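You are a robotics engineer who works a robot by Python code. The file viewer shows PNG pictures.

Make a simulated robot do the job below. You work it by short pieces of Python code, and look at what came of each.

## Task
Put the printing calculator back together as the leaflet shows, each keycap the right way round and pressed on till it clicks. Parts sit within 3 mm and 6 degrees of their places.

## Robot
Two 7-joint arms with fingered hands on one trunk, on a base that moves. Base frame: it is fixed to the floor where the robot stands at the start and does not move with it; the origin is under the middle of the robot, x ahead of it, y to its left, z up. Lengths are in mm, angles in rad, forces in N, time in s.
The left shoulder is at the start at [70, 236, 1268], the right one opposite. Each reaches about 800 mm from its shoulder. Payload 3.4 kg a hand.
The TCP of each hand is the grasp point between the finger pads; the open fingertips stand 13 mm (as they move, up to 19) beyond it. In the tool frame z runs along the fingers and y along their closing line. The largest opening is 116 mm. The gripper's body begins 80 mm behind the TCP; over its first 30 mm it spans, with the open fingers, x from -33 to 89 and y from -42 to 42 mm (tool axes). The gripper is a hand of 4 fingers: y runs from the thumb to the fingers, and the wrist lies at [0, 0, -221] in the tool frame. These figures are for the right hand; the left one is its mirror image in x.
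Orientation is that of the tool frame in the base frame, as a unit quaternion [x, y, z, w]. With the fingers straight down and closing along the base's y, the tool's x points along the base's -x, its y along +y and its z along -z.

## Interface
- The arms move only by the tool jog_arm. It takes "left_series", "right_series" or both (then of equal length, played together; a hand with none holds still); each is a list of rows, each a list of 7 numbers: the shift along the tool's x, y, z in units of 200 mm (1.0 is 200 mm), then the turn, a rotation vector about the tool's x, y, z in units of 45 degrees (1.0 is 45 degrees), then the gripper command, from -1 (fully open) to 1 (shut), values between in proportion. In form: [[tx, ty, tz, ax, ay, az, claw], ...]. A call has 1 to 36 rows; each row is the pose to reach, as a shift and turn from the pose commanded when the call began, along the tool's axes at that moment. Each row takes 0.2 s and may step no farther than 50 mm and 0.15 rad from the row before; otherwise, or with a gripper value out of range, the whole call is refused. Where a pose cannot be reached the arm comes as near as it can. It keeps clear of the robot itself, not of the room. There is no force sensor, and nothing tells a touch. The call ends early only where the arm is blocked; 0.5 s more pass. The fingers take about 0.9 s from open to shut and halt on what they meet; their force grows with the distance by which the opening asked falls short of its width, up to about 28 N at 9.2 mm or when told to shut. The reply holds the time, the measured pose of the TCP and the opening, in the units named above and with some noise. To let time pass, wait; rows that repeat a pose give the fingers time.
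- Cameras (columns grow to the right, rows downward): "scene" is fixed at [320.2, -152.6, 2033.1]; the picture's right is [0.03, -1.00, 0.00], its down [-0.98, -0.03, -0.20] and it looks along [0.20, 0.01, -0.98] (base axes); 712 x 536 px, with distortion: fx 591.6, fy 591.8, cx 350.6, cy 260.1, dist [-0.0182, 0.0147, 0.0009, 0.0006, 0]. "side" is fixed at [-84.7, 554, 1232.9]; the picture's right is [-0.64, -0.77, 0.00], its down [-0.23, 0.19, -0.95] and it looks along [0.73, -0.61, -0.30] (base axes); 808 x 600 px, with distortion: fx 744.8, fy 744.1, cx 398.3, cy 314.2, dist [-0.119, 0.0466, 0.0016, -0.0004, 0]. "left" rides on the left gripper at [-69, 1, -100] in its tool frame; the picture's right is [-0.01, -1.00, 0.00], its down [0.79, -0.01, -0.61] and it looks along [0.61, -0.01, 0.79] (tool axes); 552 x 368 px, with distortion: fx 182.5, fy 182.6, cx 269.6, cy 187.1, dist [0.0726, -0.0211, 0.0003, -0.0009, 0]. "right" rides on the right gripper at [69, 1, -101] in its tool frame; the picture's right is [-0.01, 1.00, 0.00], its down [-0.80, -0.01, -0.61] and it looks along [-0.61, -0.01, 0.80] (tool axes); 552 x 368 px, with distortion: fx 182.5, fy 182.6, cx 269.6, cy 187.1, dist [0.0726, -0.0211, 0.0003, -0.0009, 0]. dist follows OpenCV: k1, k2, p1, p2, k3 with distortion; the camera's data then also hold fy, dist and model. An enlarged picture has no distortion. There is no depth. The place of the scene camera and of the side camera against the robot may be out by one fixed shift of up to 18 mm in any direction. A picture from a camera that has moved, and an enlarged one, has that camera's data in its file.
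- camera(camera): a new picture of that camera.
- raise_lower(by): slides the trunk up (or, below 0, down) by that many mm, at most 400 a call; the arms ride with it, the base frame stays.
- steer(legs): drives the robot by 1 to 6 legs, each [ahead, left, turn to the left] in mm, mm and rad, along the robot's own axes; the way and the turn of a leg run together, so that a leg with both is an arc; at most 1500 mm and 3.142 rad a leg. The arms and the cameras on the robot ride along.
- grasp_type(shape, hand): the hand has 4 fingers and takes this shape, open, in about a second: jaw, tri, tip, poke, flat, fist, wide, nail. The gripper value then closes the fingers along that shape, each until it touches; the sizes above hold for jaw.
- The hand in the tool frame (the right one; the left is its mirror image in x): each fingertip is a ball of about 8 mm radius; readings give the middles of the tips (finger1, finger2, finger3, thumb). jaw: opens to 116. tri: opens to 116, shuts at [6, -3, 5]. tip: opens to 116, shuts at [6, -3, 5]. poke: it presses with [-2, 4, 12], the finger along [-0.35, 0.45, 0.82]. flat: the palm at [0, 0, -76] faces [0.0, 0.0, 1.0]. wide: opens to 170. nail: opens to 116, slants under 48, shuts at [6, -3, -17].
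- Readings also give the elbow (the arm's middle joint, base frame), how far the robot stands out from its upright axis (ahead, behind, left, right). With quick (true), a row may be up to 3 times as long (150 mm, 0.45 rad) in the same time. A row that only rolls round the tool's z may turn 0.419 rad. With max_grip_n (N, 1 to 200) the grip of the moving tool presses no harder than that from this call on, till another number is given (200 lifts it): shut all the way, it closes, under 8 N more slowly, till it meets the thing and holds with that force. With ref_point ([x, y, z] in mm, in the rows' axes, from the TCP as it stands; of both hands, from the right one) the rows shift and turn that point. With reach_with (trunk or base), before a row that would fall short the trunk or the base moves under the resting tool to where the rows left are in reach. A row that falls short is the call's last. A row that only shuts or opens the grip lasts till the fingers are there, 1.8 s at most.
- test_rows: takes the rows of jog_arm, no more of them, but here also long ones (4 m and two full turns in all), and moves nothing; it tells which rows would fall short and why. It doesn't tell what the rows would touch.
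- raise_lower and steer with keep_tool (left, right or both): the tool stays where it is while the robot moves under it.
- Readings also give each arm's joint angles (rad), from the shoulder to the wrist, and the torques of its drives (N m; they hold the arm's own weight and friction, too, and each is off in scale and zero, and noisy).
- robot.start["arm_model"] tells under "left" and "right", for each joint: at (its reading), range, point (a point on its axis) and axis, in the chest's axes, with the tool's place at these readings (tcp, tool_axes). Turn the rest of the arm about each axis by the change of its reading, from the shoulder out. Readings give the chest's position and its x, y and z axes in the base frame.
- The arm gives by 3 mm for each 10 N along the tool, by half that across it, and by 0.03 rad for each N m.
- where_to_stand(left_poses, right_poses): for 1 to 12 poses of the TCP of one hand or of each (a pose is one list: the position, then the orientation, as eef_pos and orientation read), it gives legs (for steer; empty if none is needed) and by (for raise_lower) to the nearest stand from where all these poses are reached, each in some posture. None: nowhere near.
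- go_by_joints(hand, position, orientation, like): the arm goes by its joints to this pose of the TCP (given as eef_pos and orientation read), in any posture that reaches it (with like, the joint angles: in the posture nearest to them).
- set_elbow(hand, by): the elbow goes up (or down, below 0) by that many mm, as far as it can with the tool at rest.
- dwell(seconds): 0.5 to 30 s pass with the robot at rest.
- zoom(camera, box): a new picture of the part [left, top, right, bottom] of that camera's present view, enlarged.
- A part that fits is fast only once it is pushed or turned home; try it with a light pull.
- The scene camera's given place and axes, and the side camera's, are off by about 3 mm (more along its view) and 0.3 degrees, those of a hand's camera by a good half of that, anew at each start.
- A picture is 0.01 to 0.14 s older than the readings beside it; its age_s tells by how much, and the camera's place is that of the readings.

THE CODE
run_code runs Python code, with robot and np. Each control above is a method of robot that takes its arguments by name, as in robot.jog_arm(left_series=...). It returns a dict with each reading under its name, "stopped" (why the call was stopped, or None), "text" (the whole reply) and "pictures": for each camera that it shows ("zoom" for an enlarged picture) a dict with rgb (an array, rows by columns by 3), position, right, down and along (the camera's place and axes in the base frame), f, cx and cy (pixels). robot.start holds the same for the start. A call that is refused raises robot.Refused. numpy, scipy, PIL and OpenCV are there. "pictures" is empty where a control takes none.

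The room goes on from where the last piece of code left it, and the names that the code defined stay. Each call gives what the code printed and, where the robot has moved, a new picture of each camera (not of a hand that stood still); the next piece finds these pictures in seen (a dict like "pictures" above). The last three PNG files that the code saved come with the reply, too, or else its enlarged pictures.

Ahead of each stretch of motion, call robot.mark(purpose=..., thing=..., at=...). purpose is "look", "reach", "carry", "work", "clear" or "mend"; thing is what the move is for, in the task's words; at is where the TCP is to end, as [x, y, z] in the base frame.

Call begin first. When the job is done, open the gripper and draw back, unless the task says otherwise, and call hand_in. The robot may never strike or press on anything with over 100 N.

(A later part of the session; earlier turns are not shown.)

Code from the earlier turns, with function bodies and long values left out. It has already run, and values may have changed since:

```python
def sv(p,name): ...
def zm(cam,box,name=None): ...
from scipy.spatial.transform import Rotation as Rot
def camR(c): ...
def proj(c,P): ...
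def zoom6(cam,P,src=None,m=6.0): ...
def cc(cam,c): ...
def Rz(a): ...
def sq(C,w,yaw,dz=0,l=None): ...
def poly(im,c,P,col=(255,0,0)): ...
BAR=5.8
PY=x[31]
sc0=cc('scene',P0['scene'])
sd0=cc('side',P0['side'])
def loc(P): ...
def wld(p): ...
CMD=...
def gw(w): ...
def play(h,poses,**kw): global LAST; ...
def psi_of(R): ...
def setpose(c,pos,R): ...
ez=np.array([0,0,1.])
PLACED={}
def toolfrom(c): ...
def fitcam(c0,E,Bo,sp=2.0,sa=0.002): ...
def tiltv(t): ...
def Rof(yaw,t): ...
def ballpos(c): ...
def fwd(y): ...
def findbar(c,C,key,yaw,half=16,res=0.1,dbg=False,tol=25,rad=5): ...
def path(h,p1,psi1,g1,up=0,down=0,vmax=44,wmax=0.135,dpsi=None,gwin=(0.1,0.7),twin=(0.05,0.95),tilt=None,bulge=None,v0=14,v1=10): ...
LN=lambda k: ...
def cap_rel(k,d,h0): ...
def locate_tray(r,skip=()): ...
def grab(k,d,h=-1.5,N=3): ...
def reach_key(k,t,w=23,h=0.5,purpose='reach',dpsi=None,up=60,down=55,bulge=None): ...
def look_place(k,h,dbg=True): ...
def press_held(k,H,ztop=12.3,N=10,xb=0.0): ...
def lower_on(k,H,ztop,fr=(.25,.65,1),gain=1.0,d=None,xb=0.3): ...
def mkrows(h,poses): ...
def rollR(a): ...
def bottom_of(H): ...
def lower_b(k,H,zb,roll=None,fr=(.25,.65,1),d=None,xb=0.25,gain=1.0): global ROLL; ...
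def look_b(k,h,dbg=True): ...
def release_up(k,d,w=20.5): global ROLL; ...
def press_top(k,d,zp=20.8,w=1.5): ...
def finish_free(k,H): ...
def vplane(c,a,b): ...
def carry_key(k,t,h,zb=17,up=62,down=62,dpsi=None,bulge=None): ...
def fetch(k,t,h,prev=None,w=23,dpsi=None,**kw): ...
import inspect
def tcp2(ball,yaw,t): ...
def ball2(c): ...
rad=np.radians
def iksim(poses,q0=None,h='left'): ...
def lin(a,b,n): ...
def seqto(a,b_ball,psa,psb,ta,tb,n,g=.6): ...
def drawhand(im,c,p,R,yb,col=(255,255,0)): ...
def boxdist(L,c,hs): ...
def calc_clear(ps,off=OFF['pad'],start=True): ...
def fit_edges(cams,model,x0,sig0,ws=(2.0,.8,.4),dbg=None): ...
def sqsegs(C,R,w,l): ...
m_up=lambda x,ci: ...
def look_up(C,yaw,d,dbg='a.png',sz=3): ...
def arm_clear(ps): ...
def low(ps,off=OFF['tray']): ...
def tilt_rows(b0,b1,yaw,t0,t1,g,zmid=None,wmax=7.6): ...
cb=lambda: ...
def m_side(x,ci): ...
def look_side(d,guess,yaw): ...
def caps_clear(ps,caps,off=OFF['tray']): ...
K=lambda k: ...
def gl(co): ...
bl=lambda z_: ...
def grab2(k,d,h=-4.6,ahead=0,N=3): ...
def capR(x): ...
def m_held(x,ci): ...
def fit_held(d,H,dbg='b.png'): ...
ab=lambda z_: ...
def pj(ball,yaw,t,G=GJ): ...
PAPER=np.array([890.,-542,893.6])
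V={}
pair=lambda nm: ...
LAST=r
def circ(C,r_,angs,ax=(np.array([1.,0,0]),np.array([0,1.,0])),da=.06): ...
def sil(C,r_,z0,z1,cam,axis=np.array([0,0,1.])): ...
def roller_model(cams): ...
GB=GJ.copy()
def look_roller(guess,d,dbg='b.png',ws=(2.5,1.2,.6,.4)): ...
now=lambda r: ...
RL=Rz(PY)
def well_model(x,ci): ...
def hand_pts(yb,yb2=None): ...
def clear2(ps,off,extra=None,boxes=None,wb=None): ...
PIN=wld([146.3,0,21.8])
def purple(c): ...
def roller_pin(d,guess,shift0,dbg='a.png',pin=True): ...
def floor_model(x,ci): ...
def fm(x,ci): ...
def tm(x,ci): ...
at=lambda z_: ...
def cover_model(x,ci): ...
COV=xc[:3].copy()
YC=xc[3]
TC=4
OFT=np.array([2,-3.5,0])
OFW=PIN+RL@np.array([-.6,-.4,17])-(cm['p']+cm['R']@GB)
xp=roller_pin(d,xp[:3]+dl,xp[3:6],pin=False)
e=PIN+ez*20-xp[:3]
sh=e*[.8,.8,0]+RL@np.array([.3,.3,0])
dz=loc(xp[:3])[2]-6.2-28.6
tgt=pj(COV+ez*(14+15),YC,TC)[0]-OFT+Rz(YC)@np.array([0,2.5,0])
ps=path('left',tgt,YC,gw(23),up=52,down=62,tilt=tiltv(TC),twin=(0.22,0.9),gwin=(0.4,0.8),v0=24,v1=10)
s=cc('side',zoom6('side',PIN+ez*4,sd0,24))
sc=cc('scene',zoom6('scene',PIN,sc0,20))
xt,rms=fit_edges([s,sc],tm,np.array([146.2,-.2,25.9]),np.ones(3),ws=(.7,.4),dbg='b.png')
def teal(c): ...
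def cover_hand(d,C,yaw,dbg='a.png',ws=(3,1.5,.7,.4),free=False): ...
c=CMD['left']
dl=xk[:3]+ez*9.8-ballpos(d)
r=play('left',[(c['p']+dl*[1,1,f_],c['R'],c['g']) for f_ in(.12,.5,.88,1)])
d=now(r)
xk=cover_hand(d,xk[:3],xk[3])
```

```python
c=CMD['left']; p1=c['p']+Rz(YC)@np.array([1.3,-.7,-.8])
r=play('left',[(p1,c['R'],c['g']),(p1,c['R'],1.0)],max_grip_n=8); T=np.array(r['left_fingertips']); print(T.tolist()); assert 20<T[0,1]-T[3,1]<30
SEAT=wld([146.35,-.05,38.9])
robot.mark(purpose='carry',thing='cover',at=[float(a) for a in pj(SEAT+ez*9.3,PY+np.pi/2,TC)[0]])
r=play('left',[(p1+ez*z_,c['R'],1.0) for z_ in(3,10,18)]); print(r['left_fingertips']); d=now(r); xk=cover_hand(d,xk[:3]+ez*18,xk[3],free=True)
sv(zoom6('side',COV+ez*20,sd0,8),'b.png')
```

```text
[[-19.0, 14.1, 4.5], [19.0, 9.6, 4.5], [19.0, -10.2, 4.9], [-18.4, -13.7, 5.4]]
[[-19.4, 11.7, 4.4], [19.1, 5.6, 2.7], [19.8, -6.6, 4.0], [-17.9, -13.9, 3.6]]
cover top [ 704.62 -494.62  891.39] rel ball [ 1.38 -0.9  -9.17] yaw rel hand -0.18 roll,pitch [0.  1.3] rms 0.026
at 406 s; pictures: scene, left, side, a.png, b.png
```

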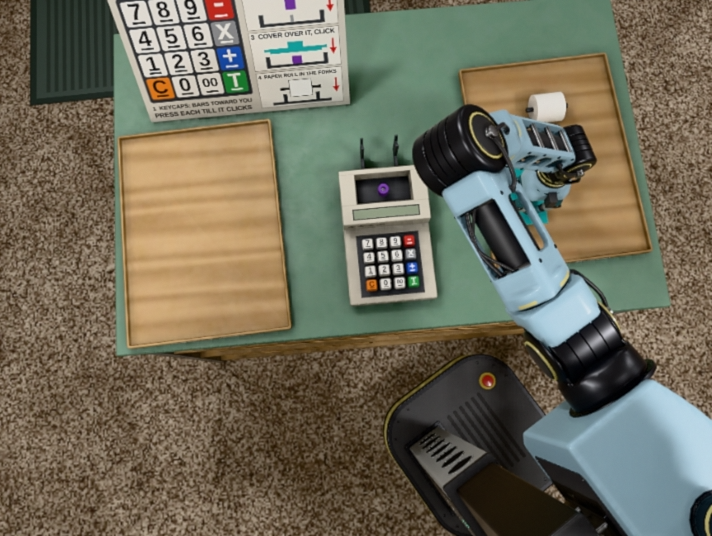

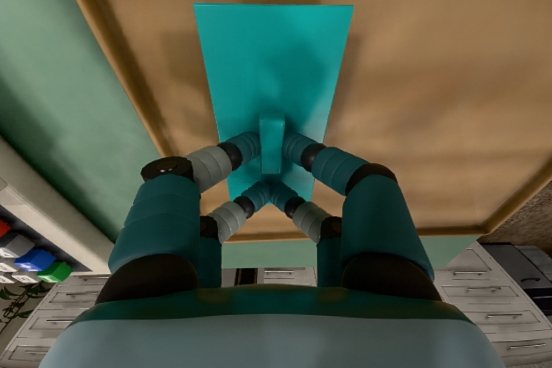

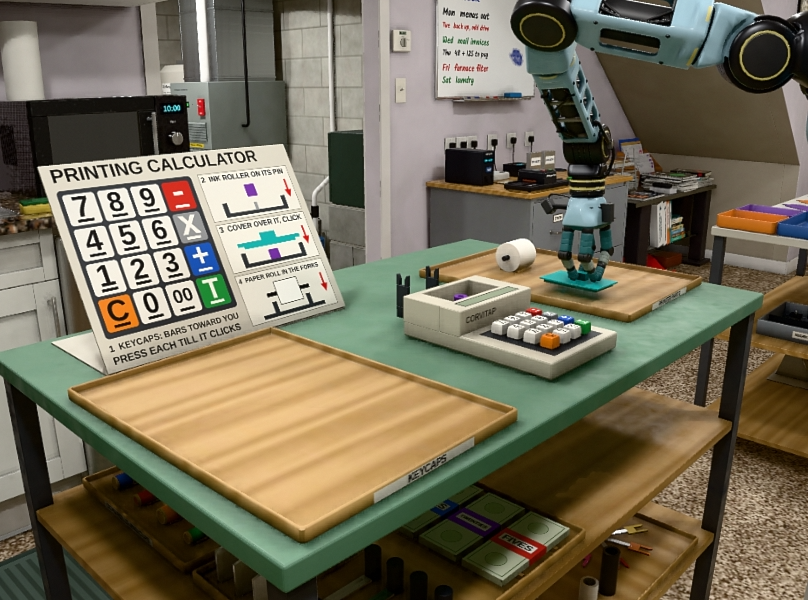

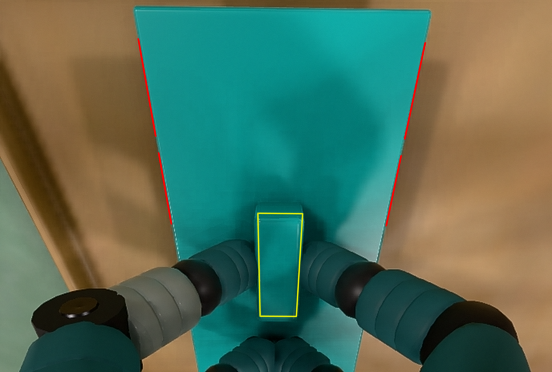

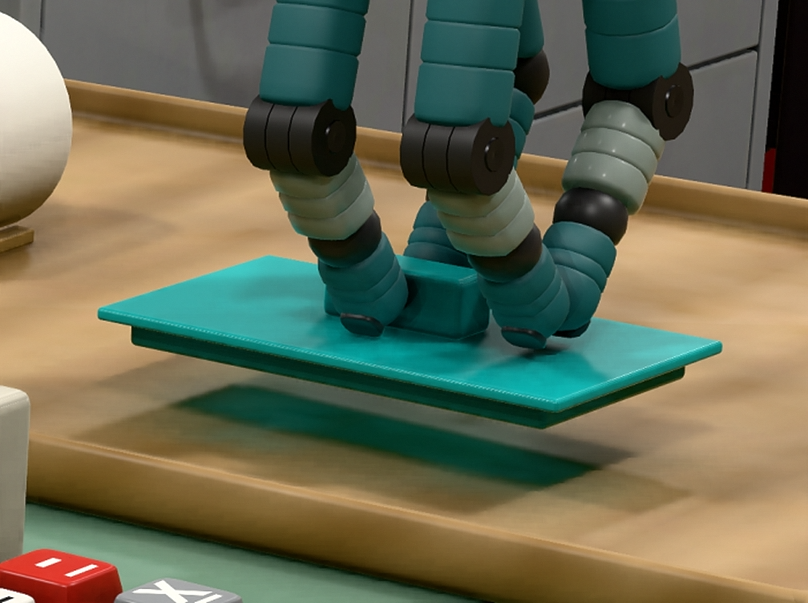

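```python
YP=PY+np.pi/2+rad(.18); relc=(xk[:3]-ballpos(d))@Rz(psi_of(toolfrom(d)[1]))
R0_=Rof(0,TC); EXC=np.array([np.r_[GB+R0_.T@(relc+[a,b,-9.5]),0] for a in np.linspace(-60,60,7) for b in(-34,0,34)])
tgt=pj(SEAT+ez*17-Rz(YP)@relc,YP,TC)[0]-np.array([2.2,-3,-.3])
ps=path('left',tgt,YP,1.0,up=62,down=26,tilt=tiltv(TC),twin=(0.08,0.85),v0=14,v1=8,vmax=34,wmax=.125)
print(len(ps),clear2(ps,OFW,EXC,wb=(13,6))); assert min(clear2(ps,OFW,EXC,wb=(13,6)))>6
assert robot.test_rows(left_series=mkrows('left',ps))['text'].startswith('every')
r=play('left',ps); print(r['time_s'],r['left_fingertips'],r['left_joint angles'],r['left_elbow']); d=now(r)
xk=cover_hand(d,ballpos(d)+Rz(YP)@relc,YP,free=True); print(loc(xk[:3]))
s=cc('side',zoom6('side',SEAT+ez*12,sd0,6.5)); sv(s,'b.png')
```

```text
19 [99.0, 99.0, 99.0, 99.0, 99.0, 83.2, 60.3, 39.5, 24.2, 21.5, 22.8, 24.4, 25.8, 26.9, 27.8, 28.2, 26.4, 15.9, 10.6]
410.2 [[-19.4, 11.7, 4.4], [19.1, 5.6, 2.7], [19.8, -6.6, 4.0], [-17.9, -13.9, 3.6]] [0.506, 2.342, -1.665, 1.868, -0.716, 0.607, 0.03] [510.2, -232.0, 1418.6]
cover top [ 702.26 -206.2   942.64] rel ball [ 1.38 -0.91 -9.27] yaw rel hand -0.32 roll,pitch [-0.1  0.5] rms 0.072
[145.69  -0.21  55.86]
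at 410 s; pictures: scene, left, side, a.png, b.png
```

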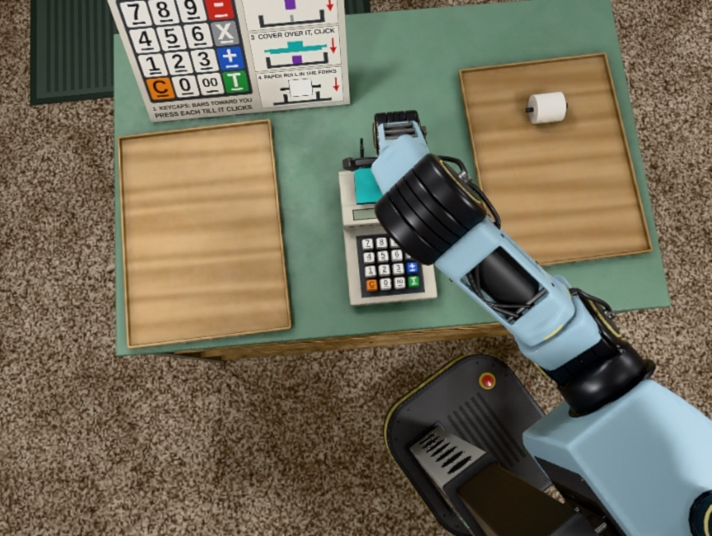

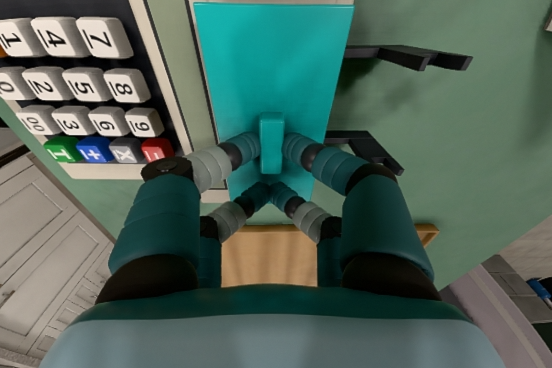

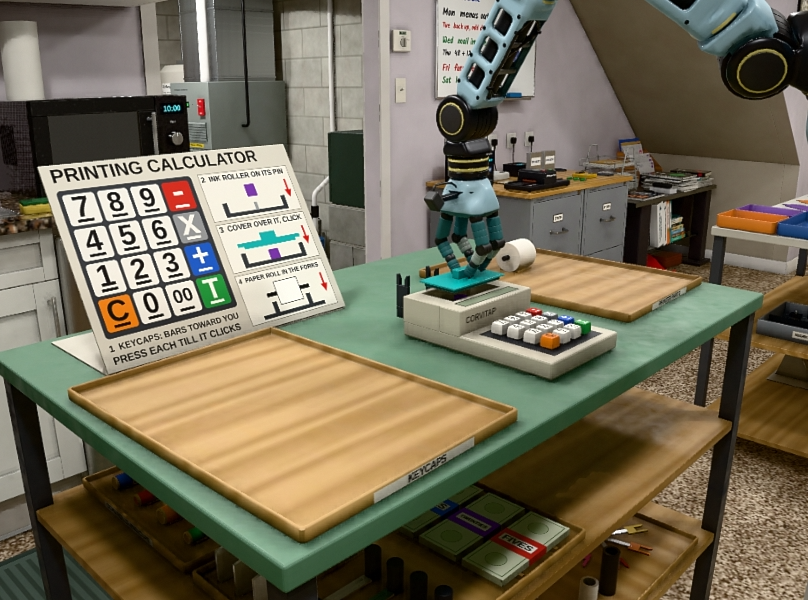

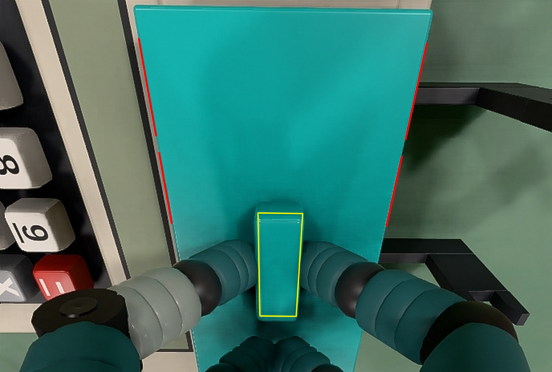

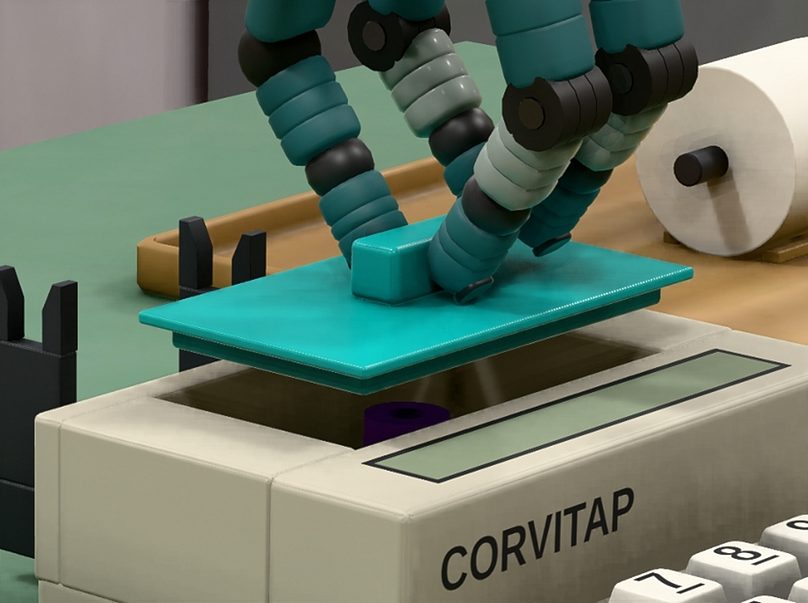

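```python
def locate_bars(r):
    c0=now(r); Bo=[]; us=[]
    for k_,v in PLACED.items():
        uu=proj(c0,v['bar'])[0]
        if 15<uu[0]<537 and 12<uu[1]<200 and (v['bar']-c0['position'])@c0['along']>30:
            z=setpose(zoom6('left',v['bar'],c0,4),c0['position'],camR(c0)); b=findbar(z,v['bar']+BAR*fwd(v['yaw']),k_,v['yaw'],half=12,tol=5)
            if b and np.linalg.norm(b[0]-v['bar'])<5 and abs(b[2]-LN(k_))<.4: Bo.append((z,proj(z,b[0])[0],v['bar'])); us.append(k_)
    if len(Bo)<3: print('bars',us); return c0
    d,s=fitcam(c0,[],Bo); print('bars',us,'rms %.2f'%np.sqrt(np.mean(s.fun**2)),'corr',s.x[:3],np.degrees(s.x[3:])); return d
def cover_fixed(C,dbg='b.png',ws=(1.5,.8,.5),full=False):
    cams=[cc('side',zoom6('side',C,sd0,7)),cc('scene',zoom6('scene',C,sc0,7))]
    def m(x,ci):
        R=Rz(PY+x[3])@Rot.from_rotvec([x[4],x[5],0]).as_matrix(); P=lambda *a:wld(x[:3])+R@np.array(a,float); L,W=59.63,33.45
        if ci==0: return [(P(W,52,0),P(W,20,0)),(P(-W+2,-L,0),P(-W+20,-L,0)),(P(-W,55,-3),P(-W,0,-3)),(P(-W,0,-3),P(-W,-55,-3)),(P(-W+3,L,-3),P(W-3,L,-3))]
        S=[(P(-W+3,L,-1.5),P(W-3,L,-1.5)),(P(W,56,0),P(W,35,0)),(P(-W,56,-3),P(-W,35,-3))]
        return S+([(P(-W+3,-L,0),P(W-3,-L,0)),(P(W,-56,0),P(W,-20,0)),(P(-W,-56,-3),P(-W,-20,-3))] if full else [])
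    x,rms=fit_edges(cams,m,np.r_[loc(C),0,0,0],np.array([3,3,3,.03,.02,.02]),ws=ws,dbg=dbg)
    print('fixed cams: cover top rel seat',x[:3]-loc(SEAT),'yaw,roll,pitch',np.degrees(x[3:]).round(2),'rms %.3f'%rms); return x
d=locate_bars(LAST); xk=cover_hand(d,ballpos(d)+Rz(YP)@relc,YP,free=True); print('hand: rel seat',loc(xk[:3])-loc(SEAT),np.degrees(xk[3]-PY-np.pi/2))
xf=cover_fixed(xk[:3])
```

```text
bars ['-', '8', '9', '6', '4', 'X', '5', '+', '3', '2', 'T', '7', '00'] rms 0.55 corr [1.14 1.07 0.98] [ 0.01 -0.04  0.02]
cover top [ 703.51 -207.5   942.62] rel ball [ 1.38 -0.92 -9.24] yaw rel hand -0.31 roll,pitch [-0.1  0.6] rms 0.073
hand: rel seat [ 0.44 -1.59 16.94] -0.3314287761984062
fixed cams: cover top rel seat [-0.44 -2.69 16.57] yaw,roll,pitch [-0.66 -0.34 -0.29] rms 0.122
at 410 s; pictures: a.png, b.png
```

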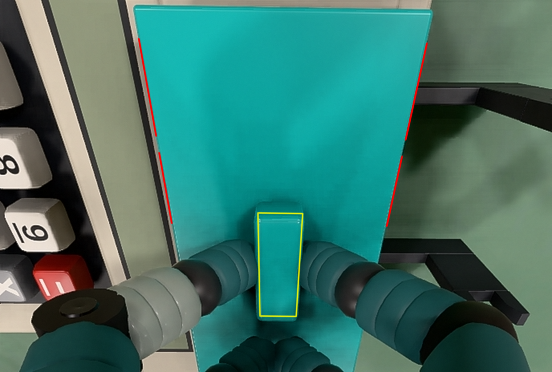

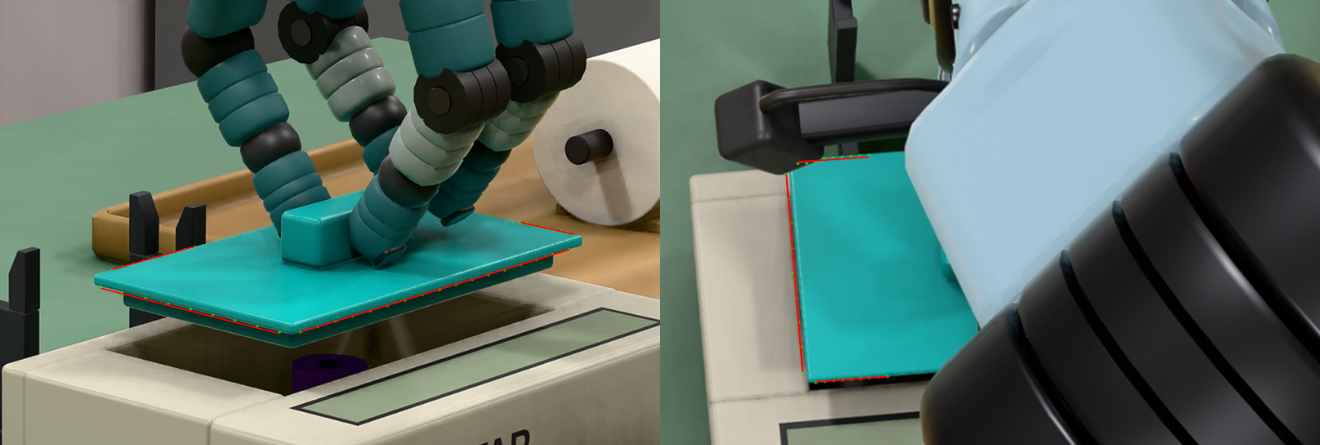

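```python
def cm0(x,ci):
    C=x[:3]; R=Rz(x[3]); L,W=x[4]/2,x[5]/2; P=lambda *a:C+R@np.array(a,float)
    if ci==0: return [(P(L,-W+3,-.3),P(L,W-3,-.3)),(P(-L+3,-W,-.3),P(-25,-W,-.3)),(P(30,-W,-.3),P(L-3,-W,-.3)),(P(L,W,-.8),P(L,W,-2.2)),(P(-L,-W,-.8),P(-L,-W,-2.2))]
    if ci==1: return [(P(L,-W+3,-.3),P(L,W-3,-.3)),(P(-L+3,-W,-.3),P(L-3,-W,-.3)),(P(-L,-W+3,-2.7),P(-L,W-3,-2.7)),(P(-L+3,W,-2.7),P(L-3,W,-2.7))]
    return [(P(-L,-W+3,-2.8),P(-L,W-3,-2.8)),(P(-L+3,W,-2.8),P(L-3,W,-2.8))]
x0_,rms=fit_edges([teal(V['cover'][0]),teal(V['cover'][1]),V['cover'][0]],cm0,np.r_[COV,YC,120,68],np.array([3,3,2,.05,2,2]),ws=(1.2,.8,.5)); print(x0_,rms)
CL,CW=x0_[4]/2,x0_[5]/2
def cover_fixed(C,dbg='b.png',ws=(1.5,.8,.5),full=False):
    s,sc=cc('side',zoom6('side',C,sd0,7)),cc('scene',zoom6('scene',C,sc0,7))
    def m(x,ci):
        R=Rz(PY+x[3])@Rot.from_rotvec([x[4],x[5],0]).as_matrix(); P=lambda *a:wld(x[:3])+R@np.array(a,float); L,W=CL,CW
        if ci==0: return [(P(W,52,-.3),P(W,20,-.3)),(P(-W+2,-L,-.3),P(-W+20,-L,-.3)),(P(W,L,-.8),P(W,L,-2.2)),(P(-W,-L,-.8),P(-W,-L,-2.2))]
        if ci==2: return [(P(-W,55,-2.8),P(-W,0,-2.8)),(P(-W,0,-2.8),P(-W,-55,-2.8)),(P(-W+3,L,-2.8),P(W-3,L,-2.8))]
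        S=[(P(-W+3,L,-1.5),P(W-8,L,-1.5)),(P(W,48,-.3),P(W,35,-.3)),(P(-W,56,-2.7),P(-W,35,-2.7))]
        return S+([(P(-W+3,-L,-.3),P(W-3,-L,-.3)),(P(W,-56,-.3),P(W,-20,-.3)),(P(-W,-56,-2.7),P(-W,-20,-2.7))] if full else [])
    x,rms=fit_edges([teal(s),teal(sc),s],m,np.r_[loc(C),0,0,0],np.array([3,3,3,.03,.02,.02]),ws=ws)
    ims=[]
    for c_,cis in((s,(0,2)),(sc,(1,))):
        im=c_['rgb'].copy()
        for ci in cis:
            for q_ in m(x,ci): poly(im,c_,np.array(q_))
        ims.append(im[:536])
    sv(np.hstack(ims),dbg)
    print('fixed cams: cover top rel seat',x[:3]-loc(SEAT),'yaw,roll,pitch',np.degrees(x[3:]).round(2),'rms %.3f'%rms); return x
xf=cover_fixed(xk[:3])
```

```text
[ 703.51 -496.24  873.42    0.07  119.92   67.88] 0.10198721698102853
fixed cams: cover top rel seat [ 0.16 -3.86 16.51] yaw,roll,pitch [-0.18 -0.27 -0.63] rms 0.102
at 410 s; pictures: b.png
```

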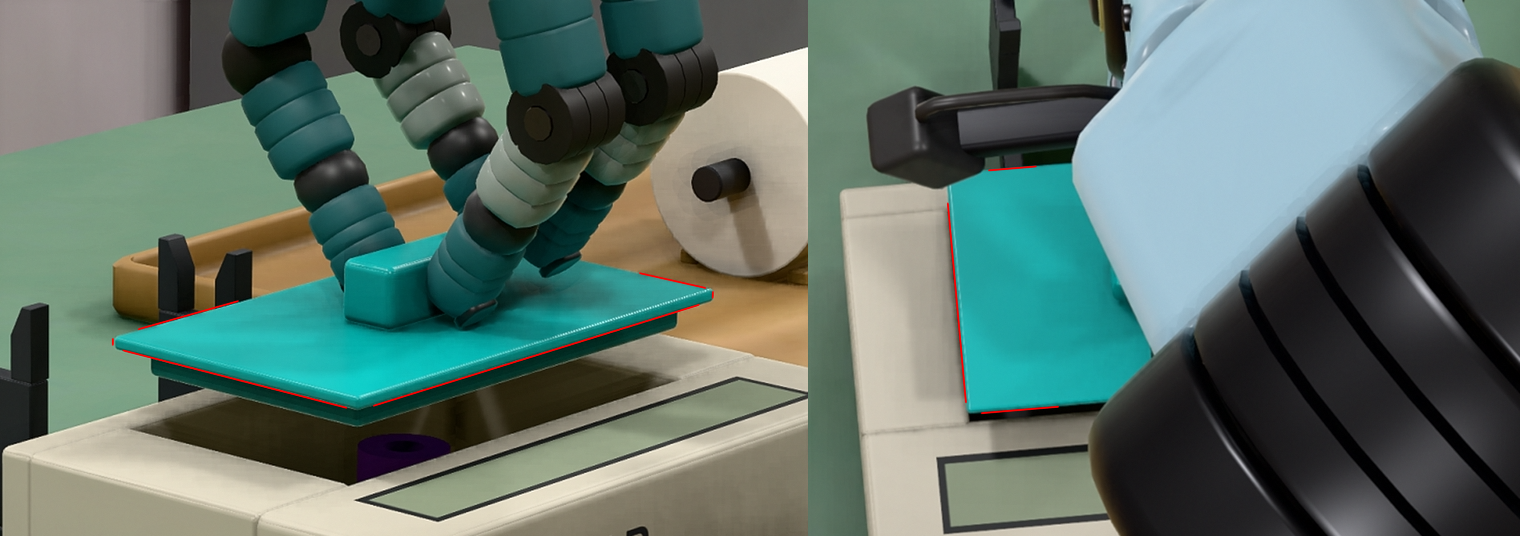

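```python
c=CMD['left']; dl=SEAT+ez*7.8-wld(xf[:3]+[.1,.1,.1]); Q=Rz(rad(.25)); arm=c['R']@GB
r=play('left',[(c['p']+dl*[1,1,f_]+arm-Q@arm,Q@c['R'],1.0) for f_ in(.2,.6,1)]); d=locate_bars(r)
xk=cover_hand(d,SEAT+ez*7.8,YP,free=True); print('hand: rel seat',loc(xk[:3])-loc(SEAT),np.degrees(xk[3]-PY-np.pi/2))
xf=cover_fixed(SEAT+ez*7.8)
```

```text
bars ['8', '9', '6', '4', 'X', '5', '+', '3', '2', 'T', '7', '00'] rms 0.53 corr [1.46 0.65 1.9 ] [-0.05 -0.01  0.01]
cover top [ 703.2  -205.94  933.04] rel ball [-1.43 -0.8  -9.89] yaw rel hand -0.48 roll,pitch [-0.   0.2] rms 0.014
hand: rel seat [ 0.31 -0.    7.36] 0.014953044600731527
fixed cams: cover top rel seat [0.58 0.3  7.71] yaw,roll,pitch [ 0.38 -0.31 -0.9 ] rms 0.102
at 411 s; pictures: scene, left, side, a.png, b.png
```

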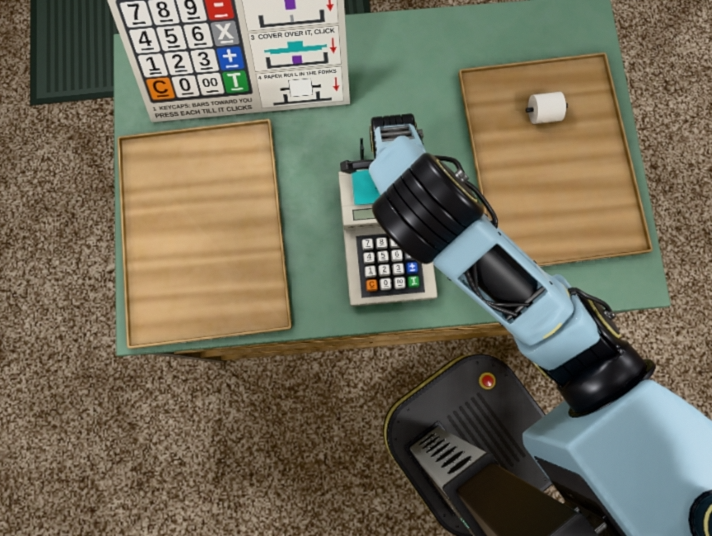

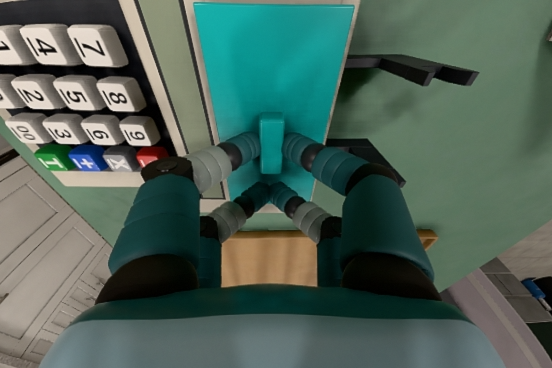

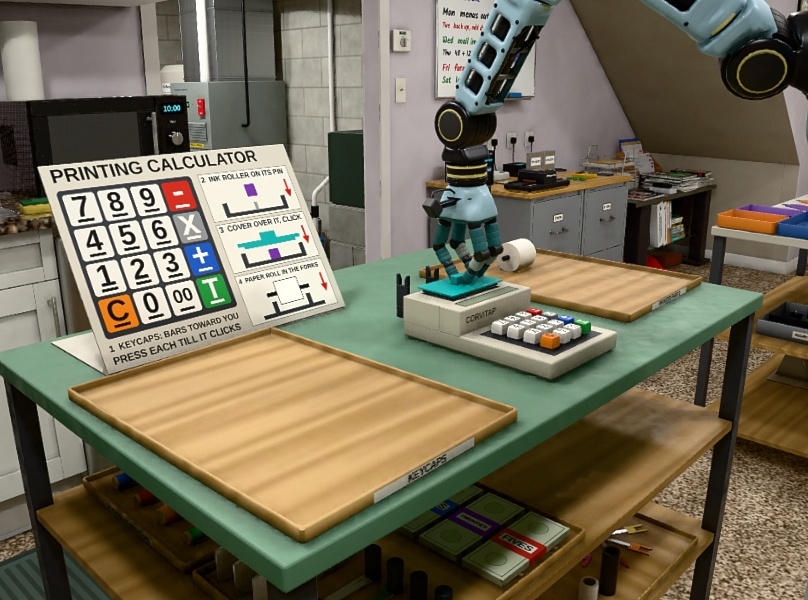

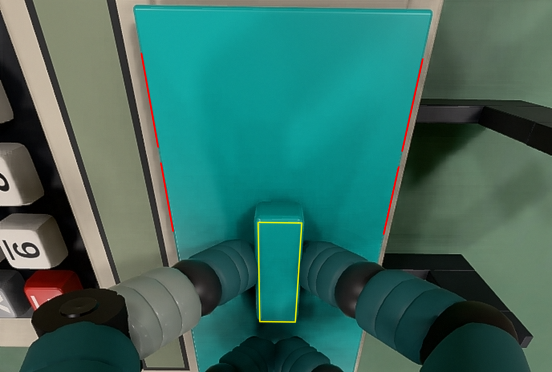

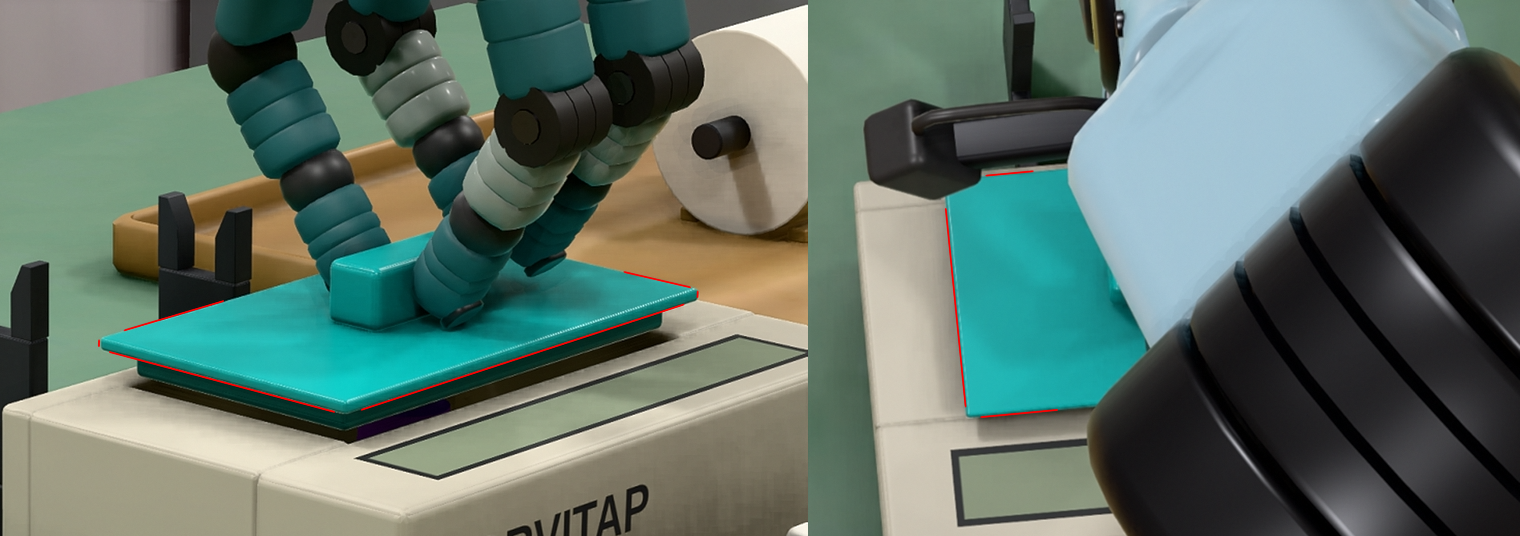

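```python
c=CMD['left']; sh=RL@np.array([-.35,-.1,0]); PZ0=c['p']+sh-ez*7.5
robot.mark(purpose='work',thing='cover',at=[float(a) for a in PZ0-ez*4])
r=play('left',[(PZ0+ez*z_,c['R'],1.0) for z_ in(6.5,4,1.5,0)]); d=locate_bars(r); print('ball',loc(ballpos(d))-loc(SEAT),r['left_fingertips'],r['left_joint torques'])
xk=cover_hand(d,SEAT+ez*1,YP,free=True); print('hand: rel seat',loc(xk[:3])-loc(SEAT),np.degrees(xk[3]-PY-np.pi/2))
xf=cover_fixed(SEAT+ez*1); sv(zoom6('side',wld([130,50,38]),sd0,16),'c.png')
```

```text
bars ['8', '9', '6', '4', 'X', '5', '+', '3', '2', 'T', '7'] rms 0.53 corr [0.95 1.72 0.49] [0.1  0.07 0.05]
ball [-1.49  1.5  10.68] [[-19.4, 11.7, 4.4], [19.1, 5.6, 2.7], [19.8, -6.6, 4.0], [-17.9, -13.9, 3.6]] [-2.38, 5.42, 4.14, -2.05, -0.01, 0.15, 0.05]
cover top [ 702.15 -206.06  926.41] rel ball [-1.51 -0.73 -9.96] yaw rel hand -0.35 roll,pitch [ 0. -0.] rms 0.013
hand: rel seat [-0.74 -0.    0.73] 0.1637262046792308
fixed cams: cover top rel seat [-0.37  0.33  0.96] yaw,roll,pitch [ 0.62 -0.64 -1.5 ] rms 0.142
at 412 s; pictures: scene, left, side, a.png, b.png, c.png
```

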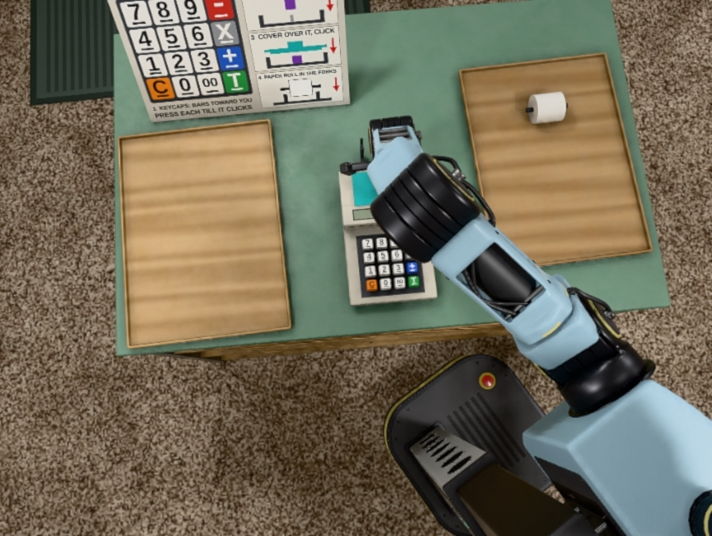

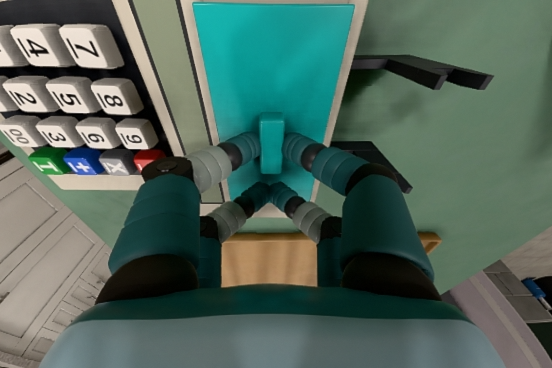

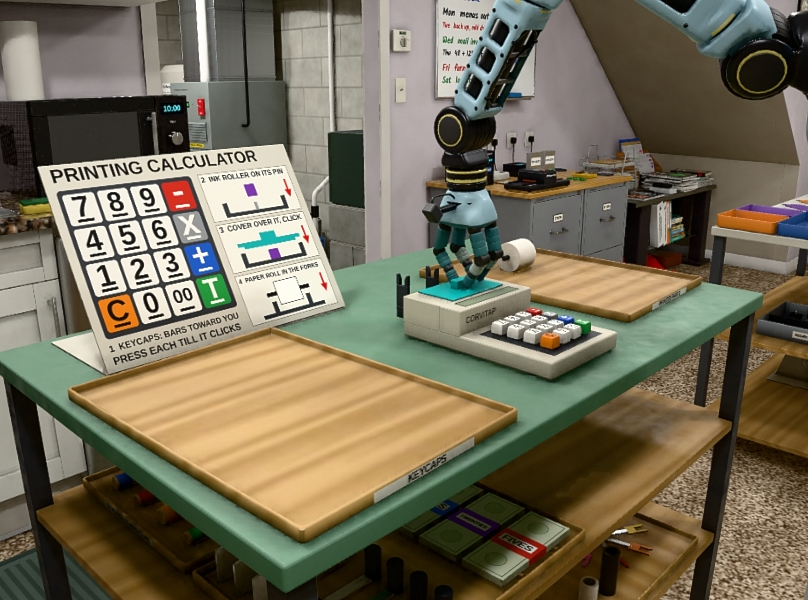

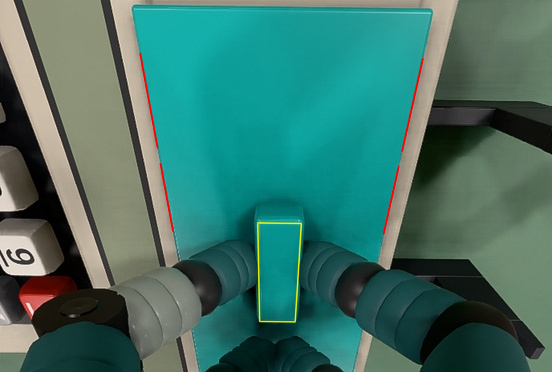

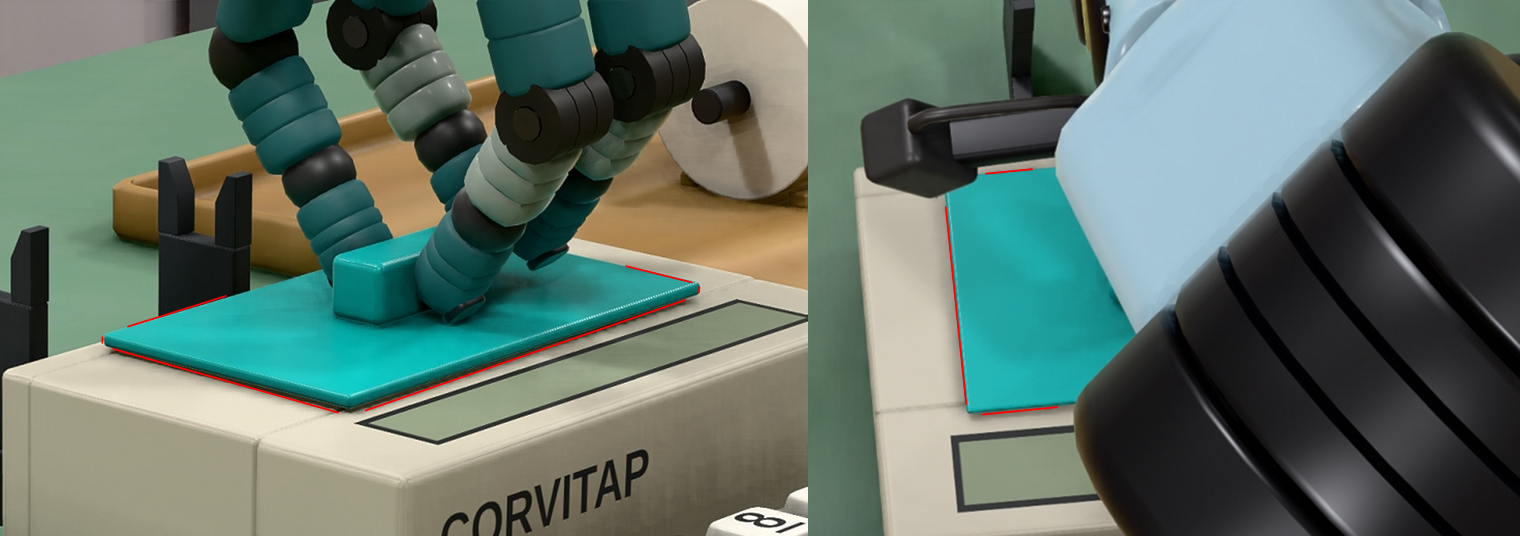

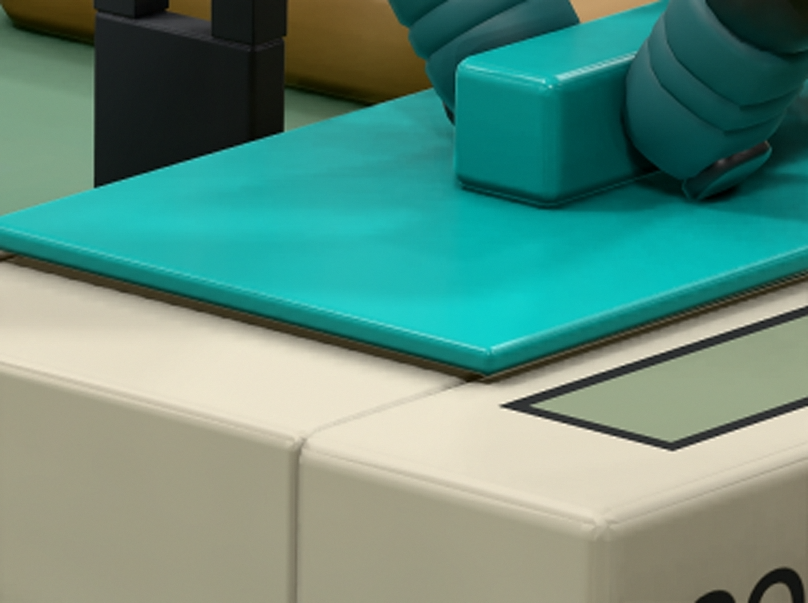

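```python
c=CMD['left']; PZ1=PZ0+RL@np.array([.4,0,0])
r=play('left',[(PZ1+ez*z_,c['R'],1.0) for z_ in(-2,-4.5,-6.5,-6.5)]); d=locate_bars(r); print('ball',loc(ballpos(d))-loc(SEAT),r['left_fingertips'],r['left_joint torques'])
xk=cover_hand(d,SEAT+ez*0,YP,free=True); print('hand: rel seat',loc(xk[:3])-loc(SEAT),np.degrees(xk[3]-PY-np.pi/2))
sv(zoom6('side',wld([130,50,38]),sd0,16),'c.png'); sv(zoom6('side',wld([120,-45,38]),sd0,16),'b.png')
```

```text
bars ['8', '9', '6', '4', 'X', '5', '+', '3', 'T', '7'] rms 0.62 corr [-0.46  1.34  0.86] [ 0.05  0.08 -0.12]
ball [-1.29  1.22  9.42] [[-18.8, 11.1, 4.4], [19.1, 5.6, 2.7], [19.8, -6.6, 4.0], [-17.9, -13.9, 3.6]] [-2.9, 3.41, 1.78, -0.12, -0.11, 0.14, 0.01]
cover top [ 702.66 -206.    925.51] rel ball [-1.23 -1.04 -9.6 ] yaw rel hand -0.32 roll,pitch [ 0.  -0.1] rms 0.013
hand: rel seat [-0.23 -0.   -0.17] 0.16948317286263154
at 413 s; pictures: scene, side, a.png, c.png, b.png
```

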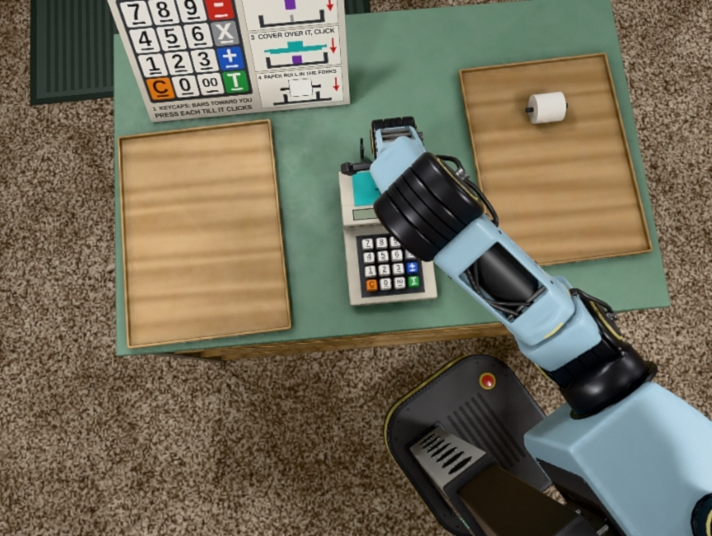

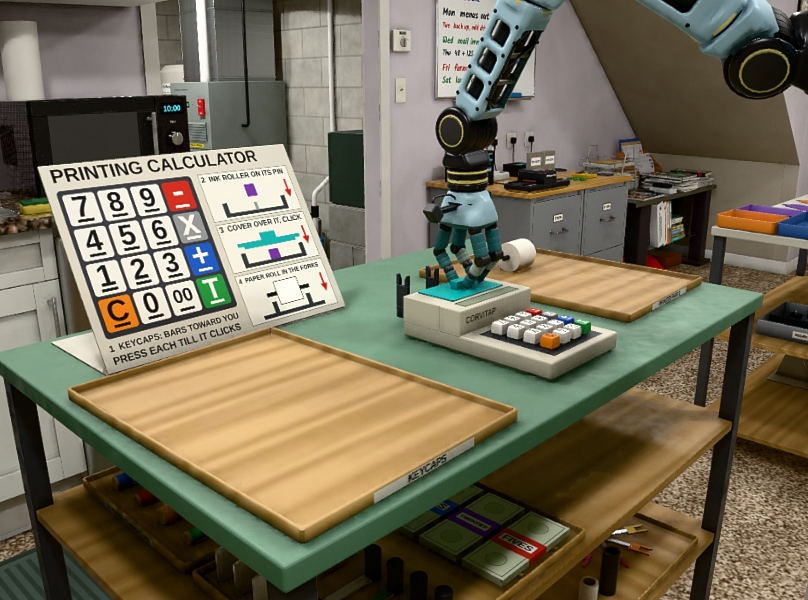

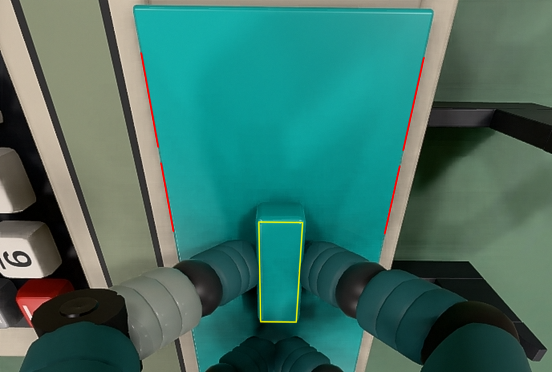

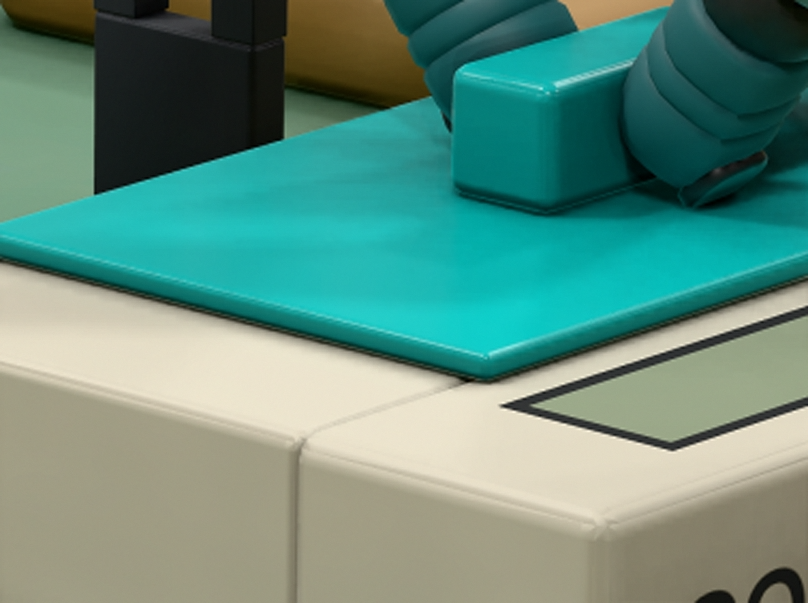

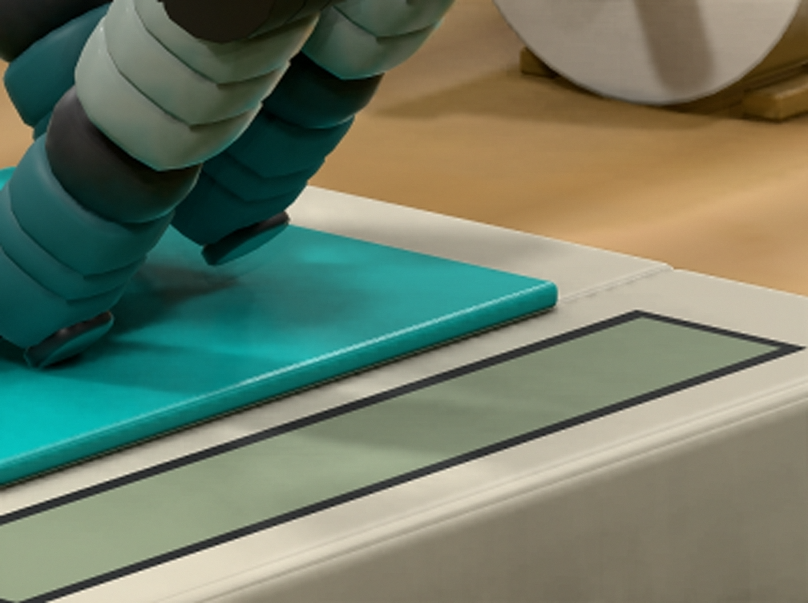

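```python
c=CMD['left']
r=play('left',[(PZ1+ez*z_,c['R'],1.0) for z_ in(-3,0,1.6,1.6)]); d=locate_bars(r); print('ball',loc(ballpos(d))-loc(SEAT),r['left_fingertips'],r['left_joint torques'])
xk=cover_hand(d,SEAT+ez*0,YP,free=True); print('hand: rel seat',loc(xk[:3])-loc(SEAT),np.degrees(xk[3]-PY-np.pi/2))
sv(zoom6('side',wld([130,50,38]),sd0,16),'c.png')
```

```text
bars ['8', '9', '6', '4', 'X', '5', '+', '3', '2', 'T', '7'] rms 0.56 corr [0.72 1.32 0.91] [ 0.1   0.04 -0.06]
ball [-1.27  1.47 10.23] [[-18.8, 11.1, 4.4], [19.1, 5.6, 2.7], [19.8, -6.6, 4.0], [-17.9, -13.9, 3.6]] [-2.84, 7.38, 3.18, -2.72, -0.13, 0.55, 0.05]
cover top [ 702.67 -206.    925.66] rel ball [ -1.48  -1.03 -10.25] yaw rel hand -0.27 roll,pitch [ 0.  -0.1] rms 0.012
hand: rel seat [-0.23 -0.   -0.02] 0.146473871104439
at 414 s; pictures: scene, side, a.png, c.png
```

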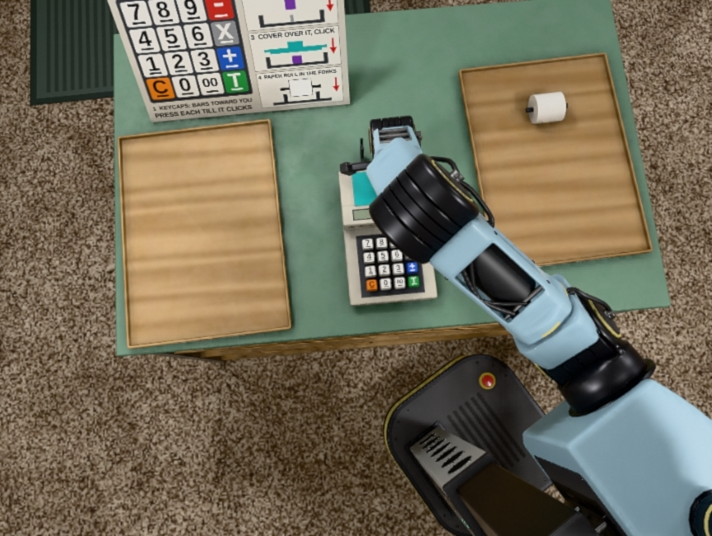

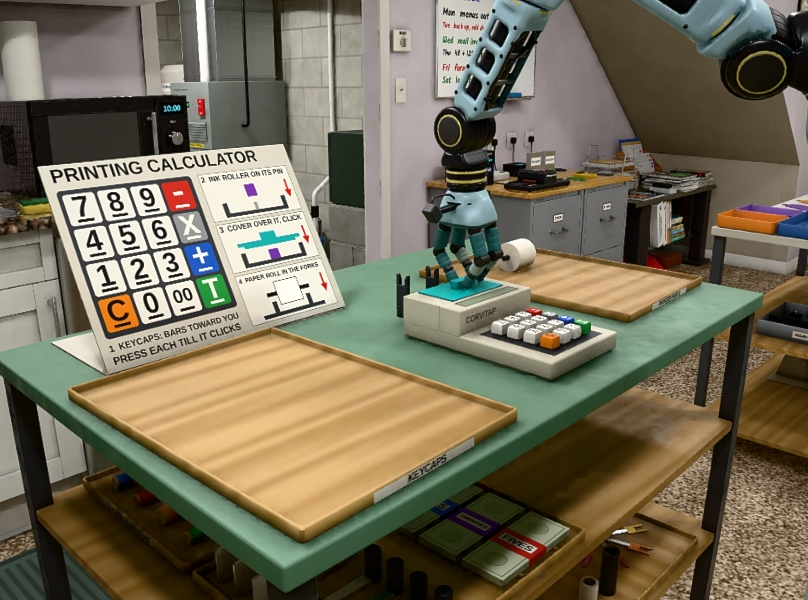

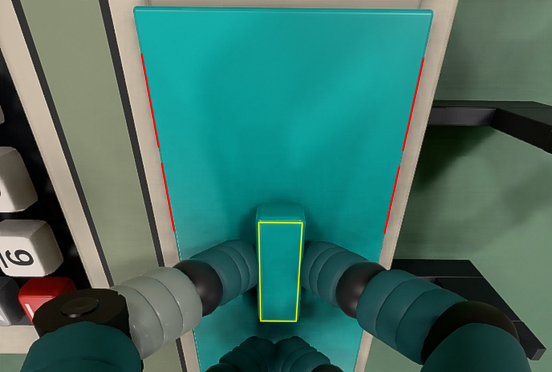

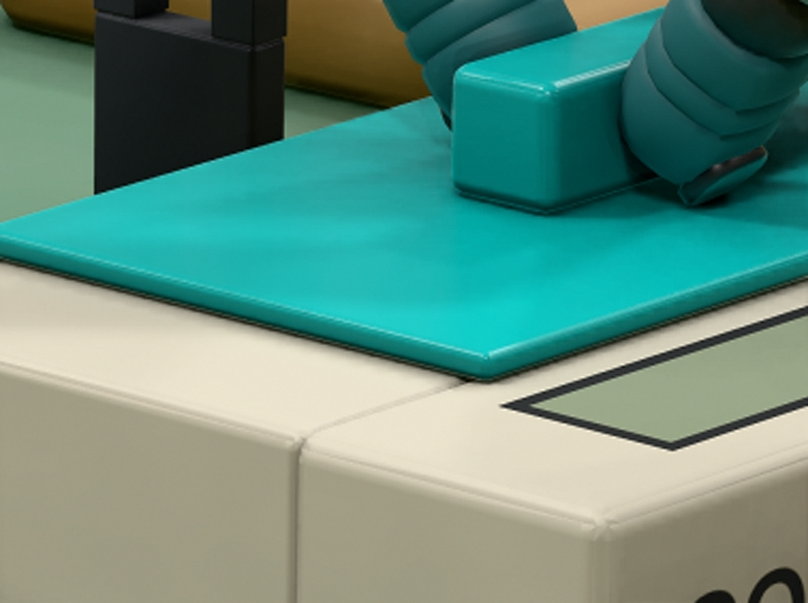

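```python
def roll_model(cams):
    def m(x,ci):
        C=x[:3]; ax=fwd(x[3]); u=np.array([ax[1],-ax[0],0]); R_,w,ra,la=x[4:8]; cam=cams[ci]; B=(u,ez)
        if ci==0:   # side camera: near end face, top line, axle end
            return circ(C+ax*w,R_,np.radians([-150,-120,30,50,-70,-50]),B,.04)[2:]+sil(C,R_,-w+5,w-5,cam,ax)[:0]+circ(C-ax*w,R_,np.radians([110,135,160,185]),B,.04)+circ(C+ax*la,ra,np.radians([-90,-45,0,45,70]),B,.15)
        return sil(C,R_,-w+5,w-5,cam,ax)+circ(C-ax*w,R_,np.radians([60,80,145,165]),B,.05)+circ(C+ax*w,R_,np.radians([-30,-10,-110,-130]),B,.05)+sil(C,ra,w+4,la-2,cam,ax)+circ(C+ax*la,ra,np.radians([-100,-70,-40]),B,.2)+circ(C-ax*la,ra,np.radians([80,115,150]),B,.2)
    return m
Rc=[cc('side',zoom6('side',PAPER,sd0,11)),V['paper'][1]]
xq,rms=fit_edges(Rc,roll_model(Rc),np.array([890.3,-542.3,893.6,rad(96.3),29,28.5,5,42.5]),np.array([3,3,2,.05,1,1,.5,2]),ws=(2,1.2,.7,.5),dbg='a.png'); print(xq,np.degrees(xq[3]),rms)
fs=V['forks'][0]; im=fs['rgb'].copy()
prof=[(221.6,50),(225.6,50),(229.1,42),(229.1,31),(240.1,31),(240.1,42),(243.6,50),(247.6,50),(247.6,0),(221.6,0)]
for y_ in(37,-31): poly(im,fs,np.array([wld([a,y_,b]) for a,b in prof]),(255,255,0))
sv(im,'b.png')
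```

```text
[ 892.33 -542.22  893.44    1.72   29.11   28.54    4.93   43.15] 98.77051457905512 0.08587506571781167
at 414 s; pictures: a.png, b.png
```

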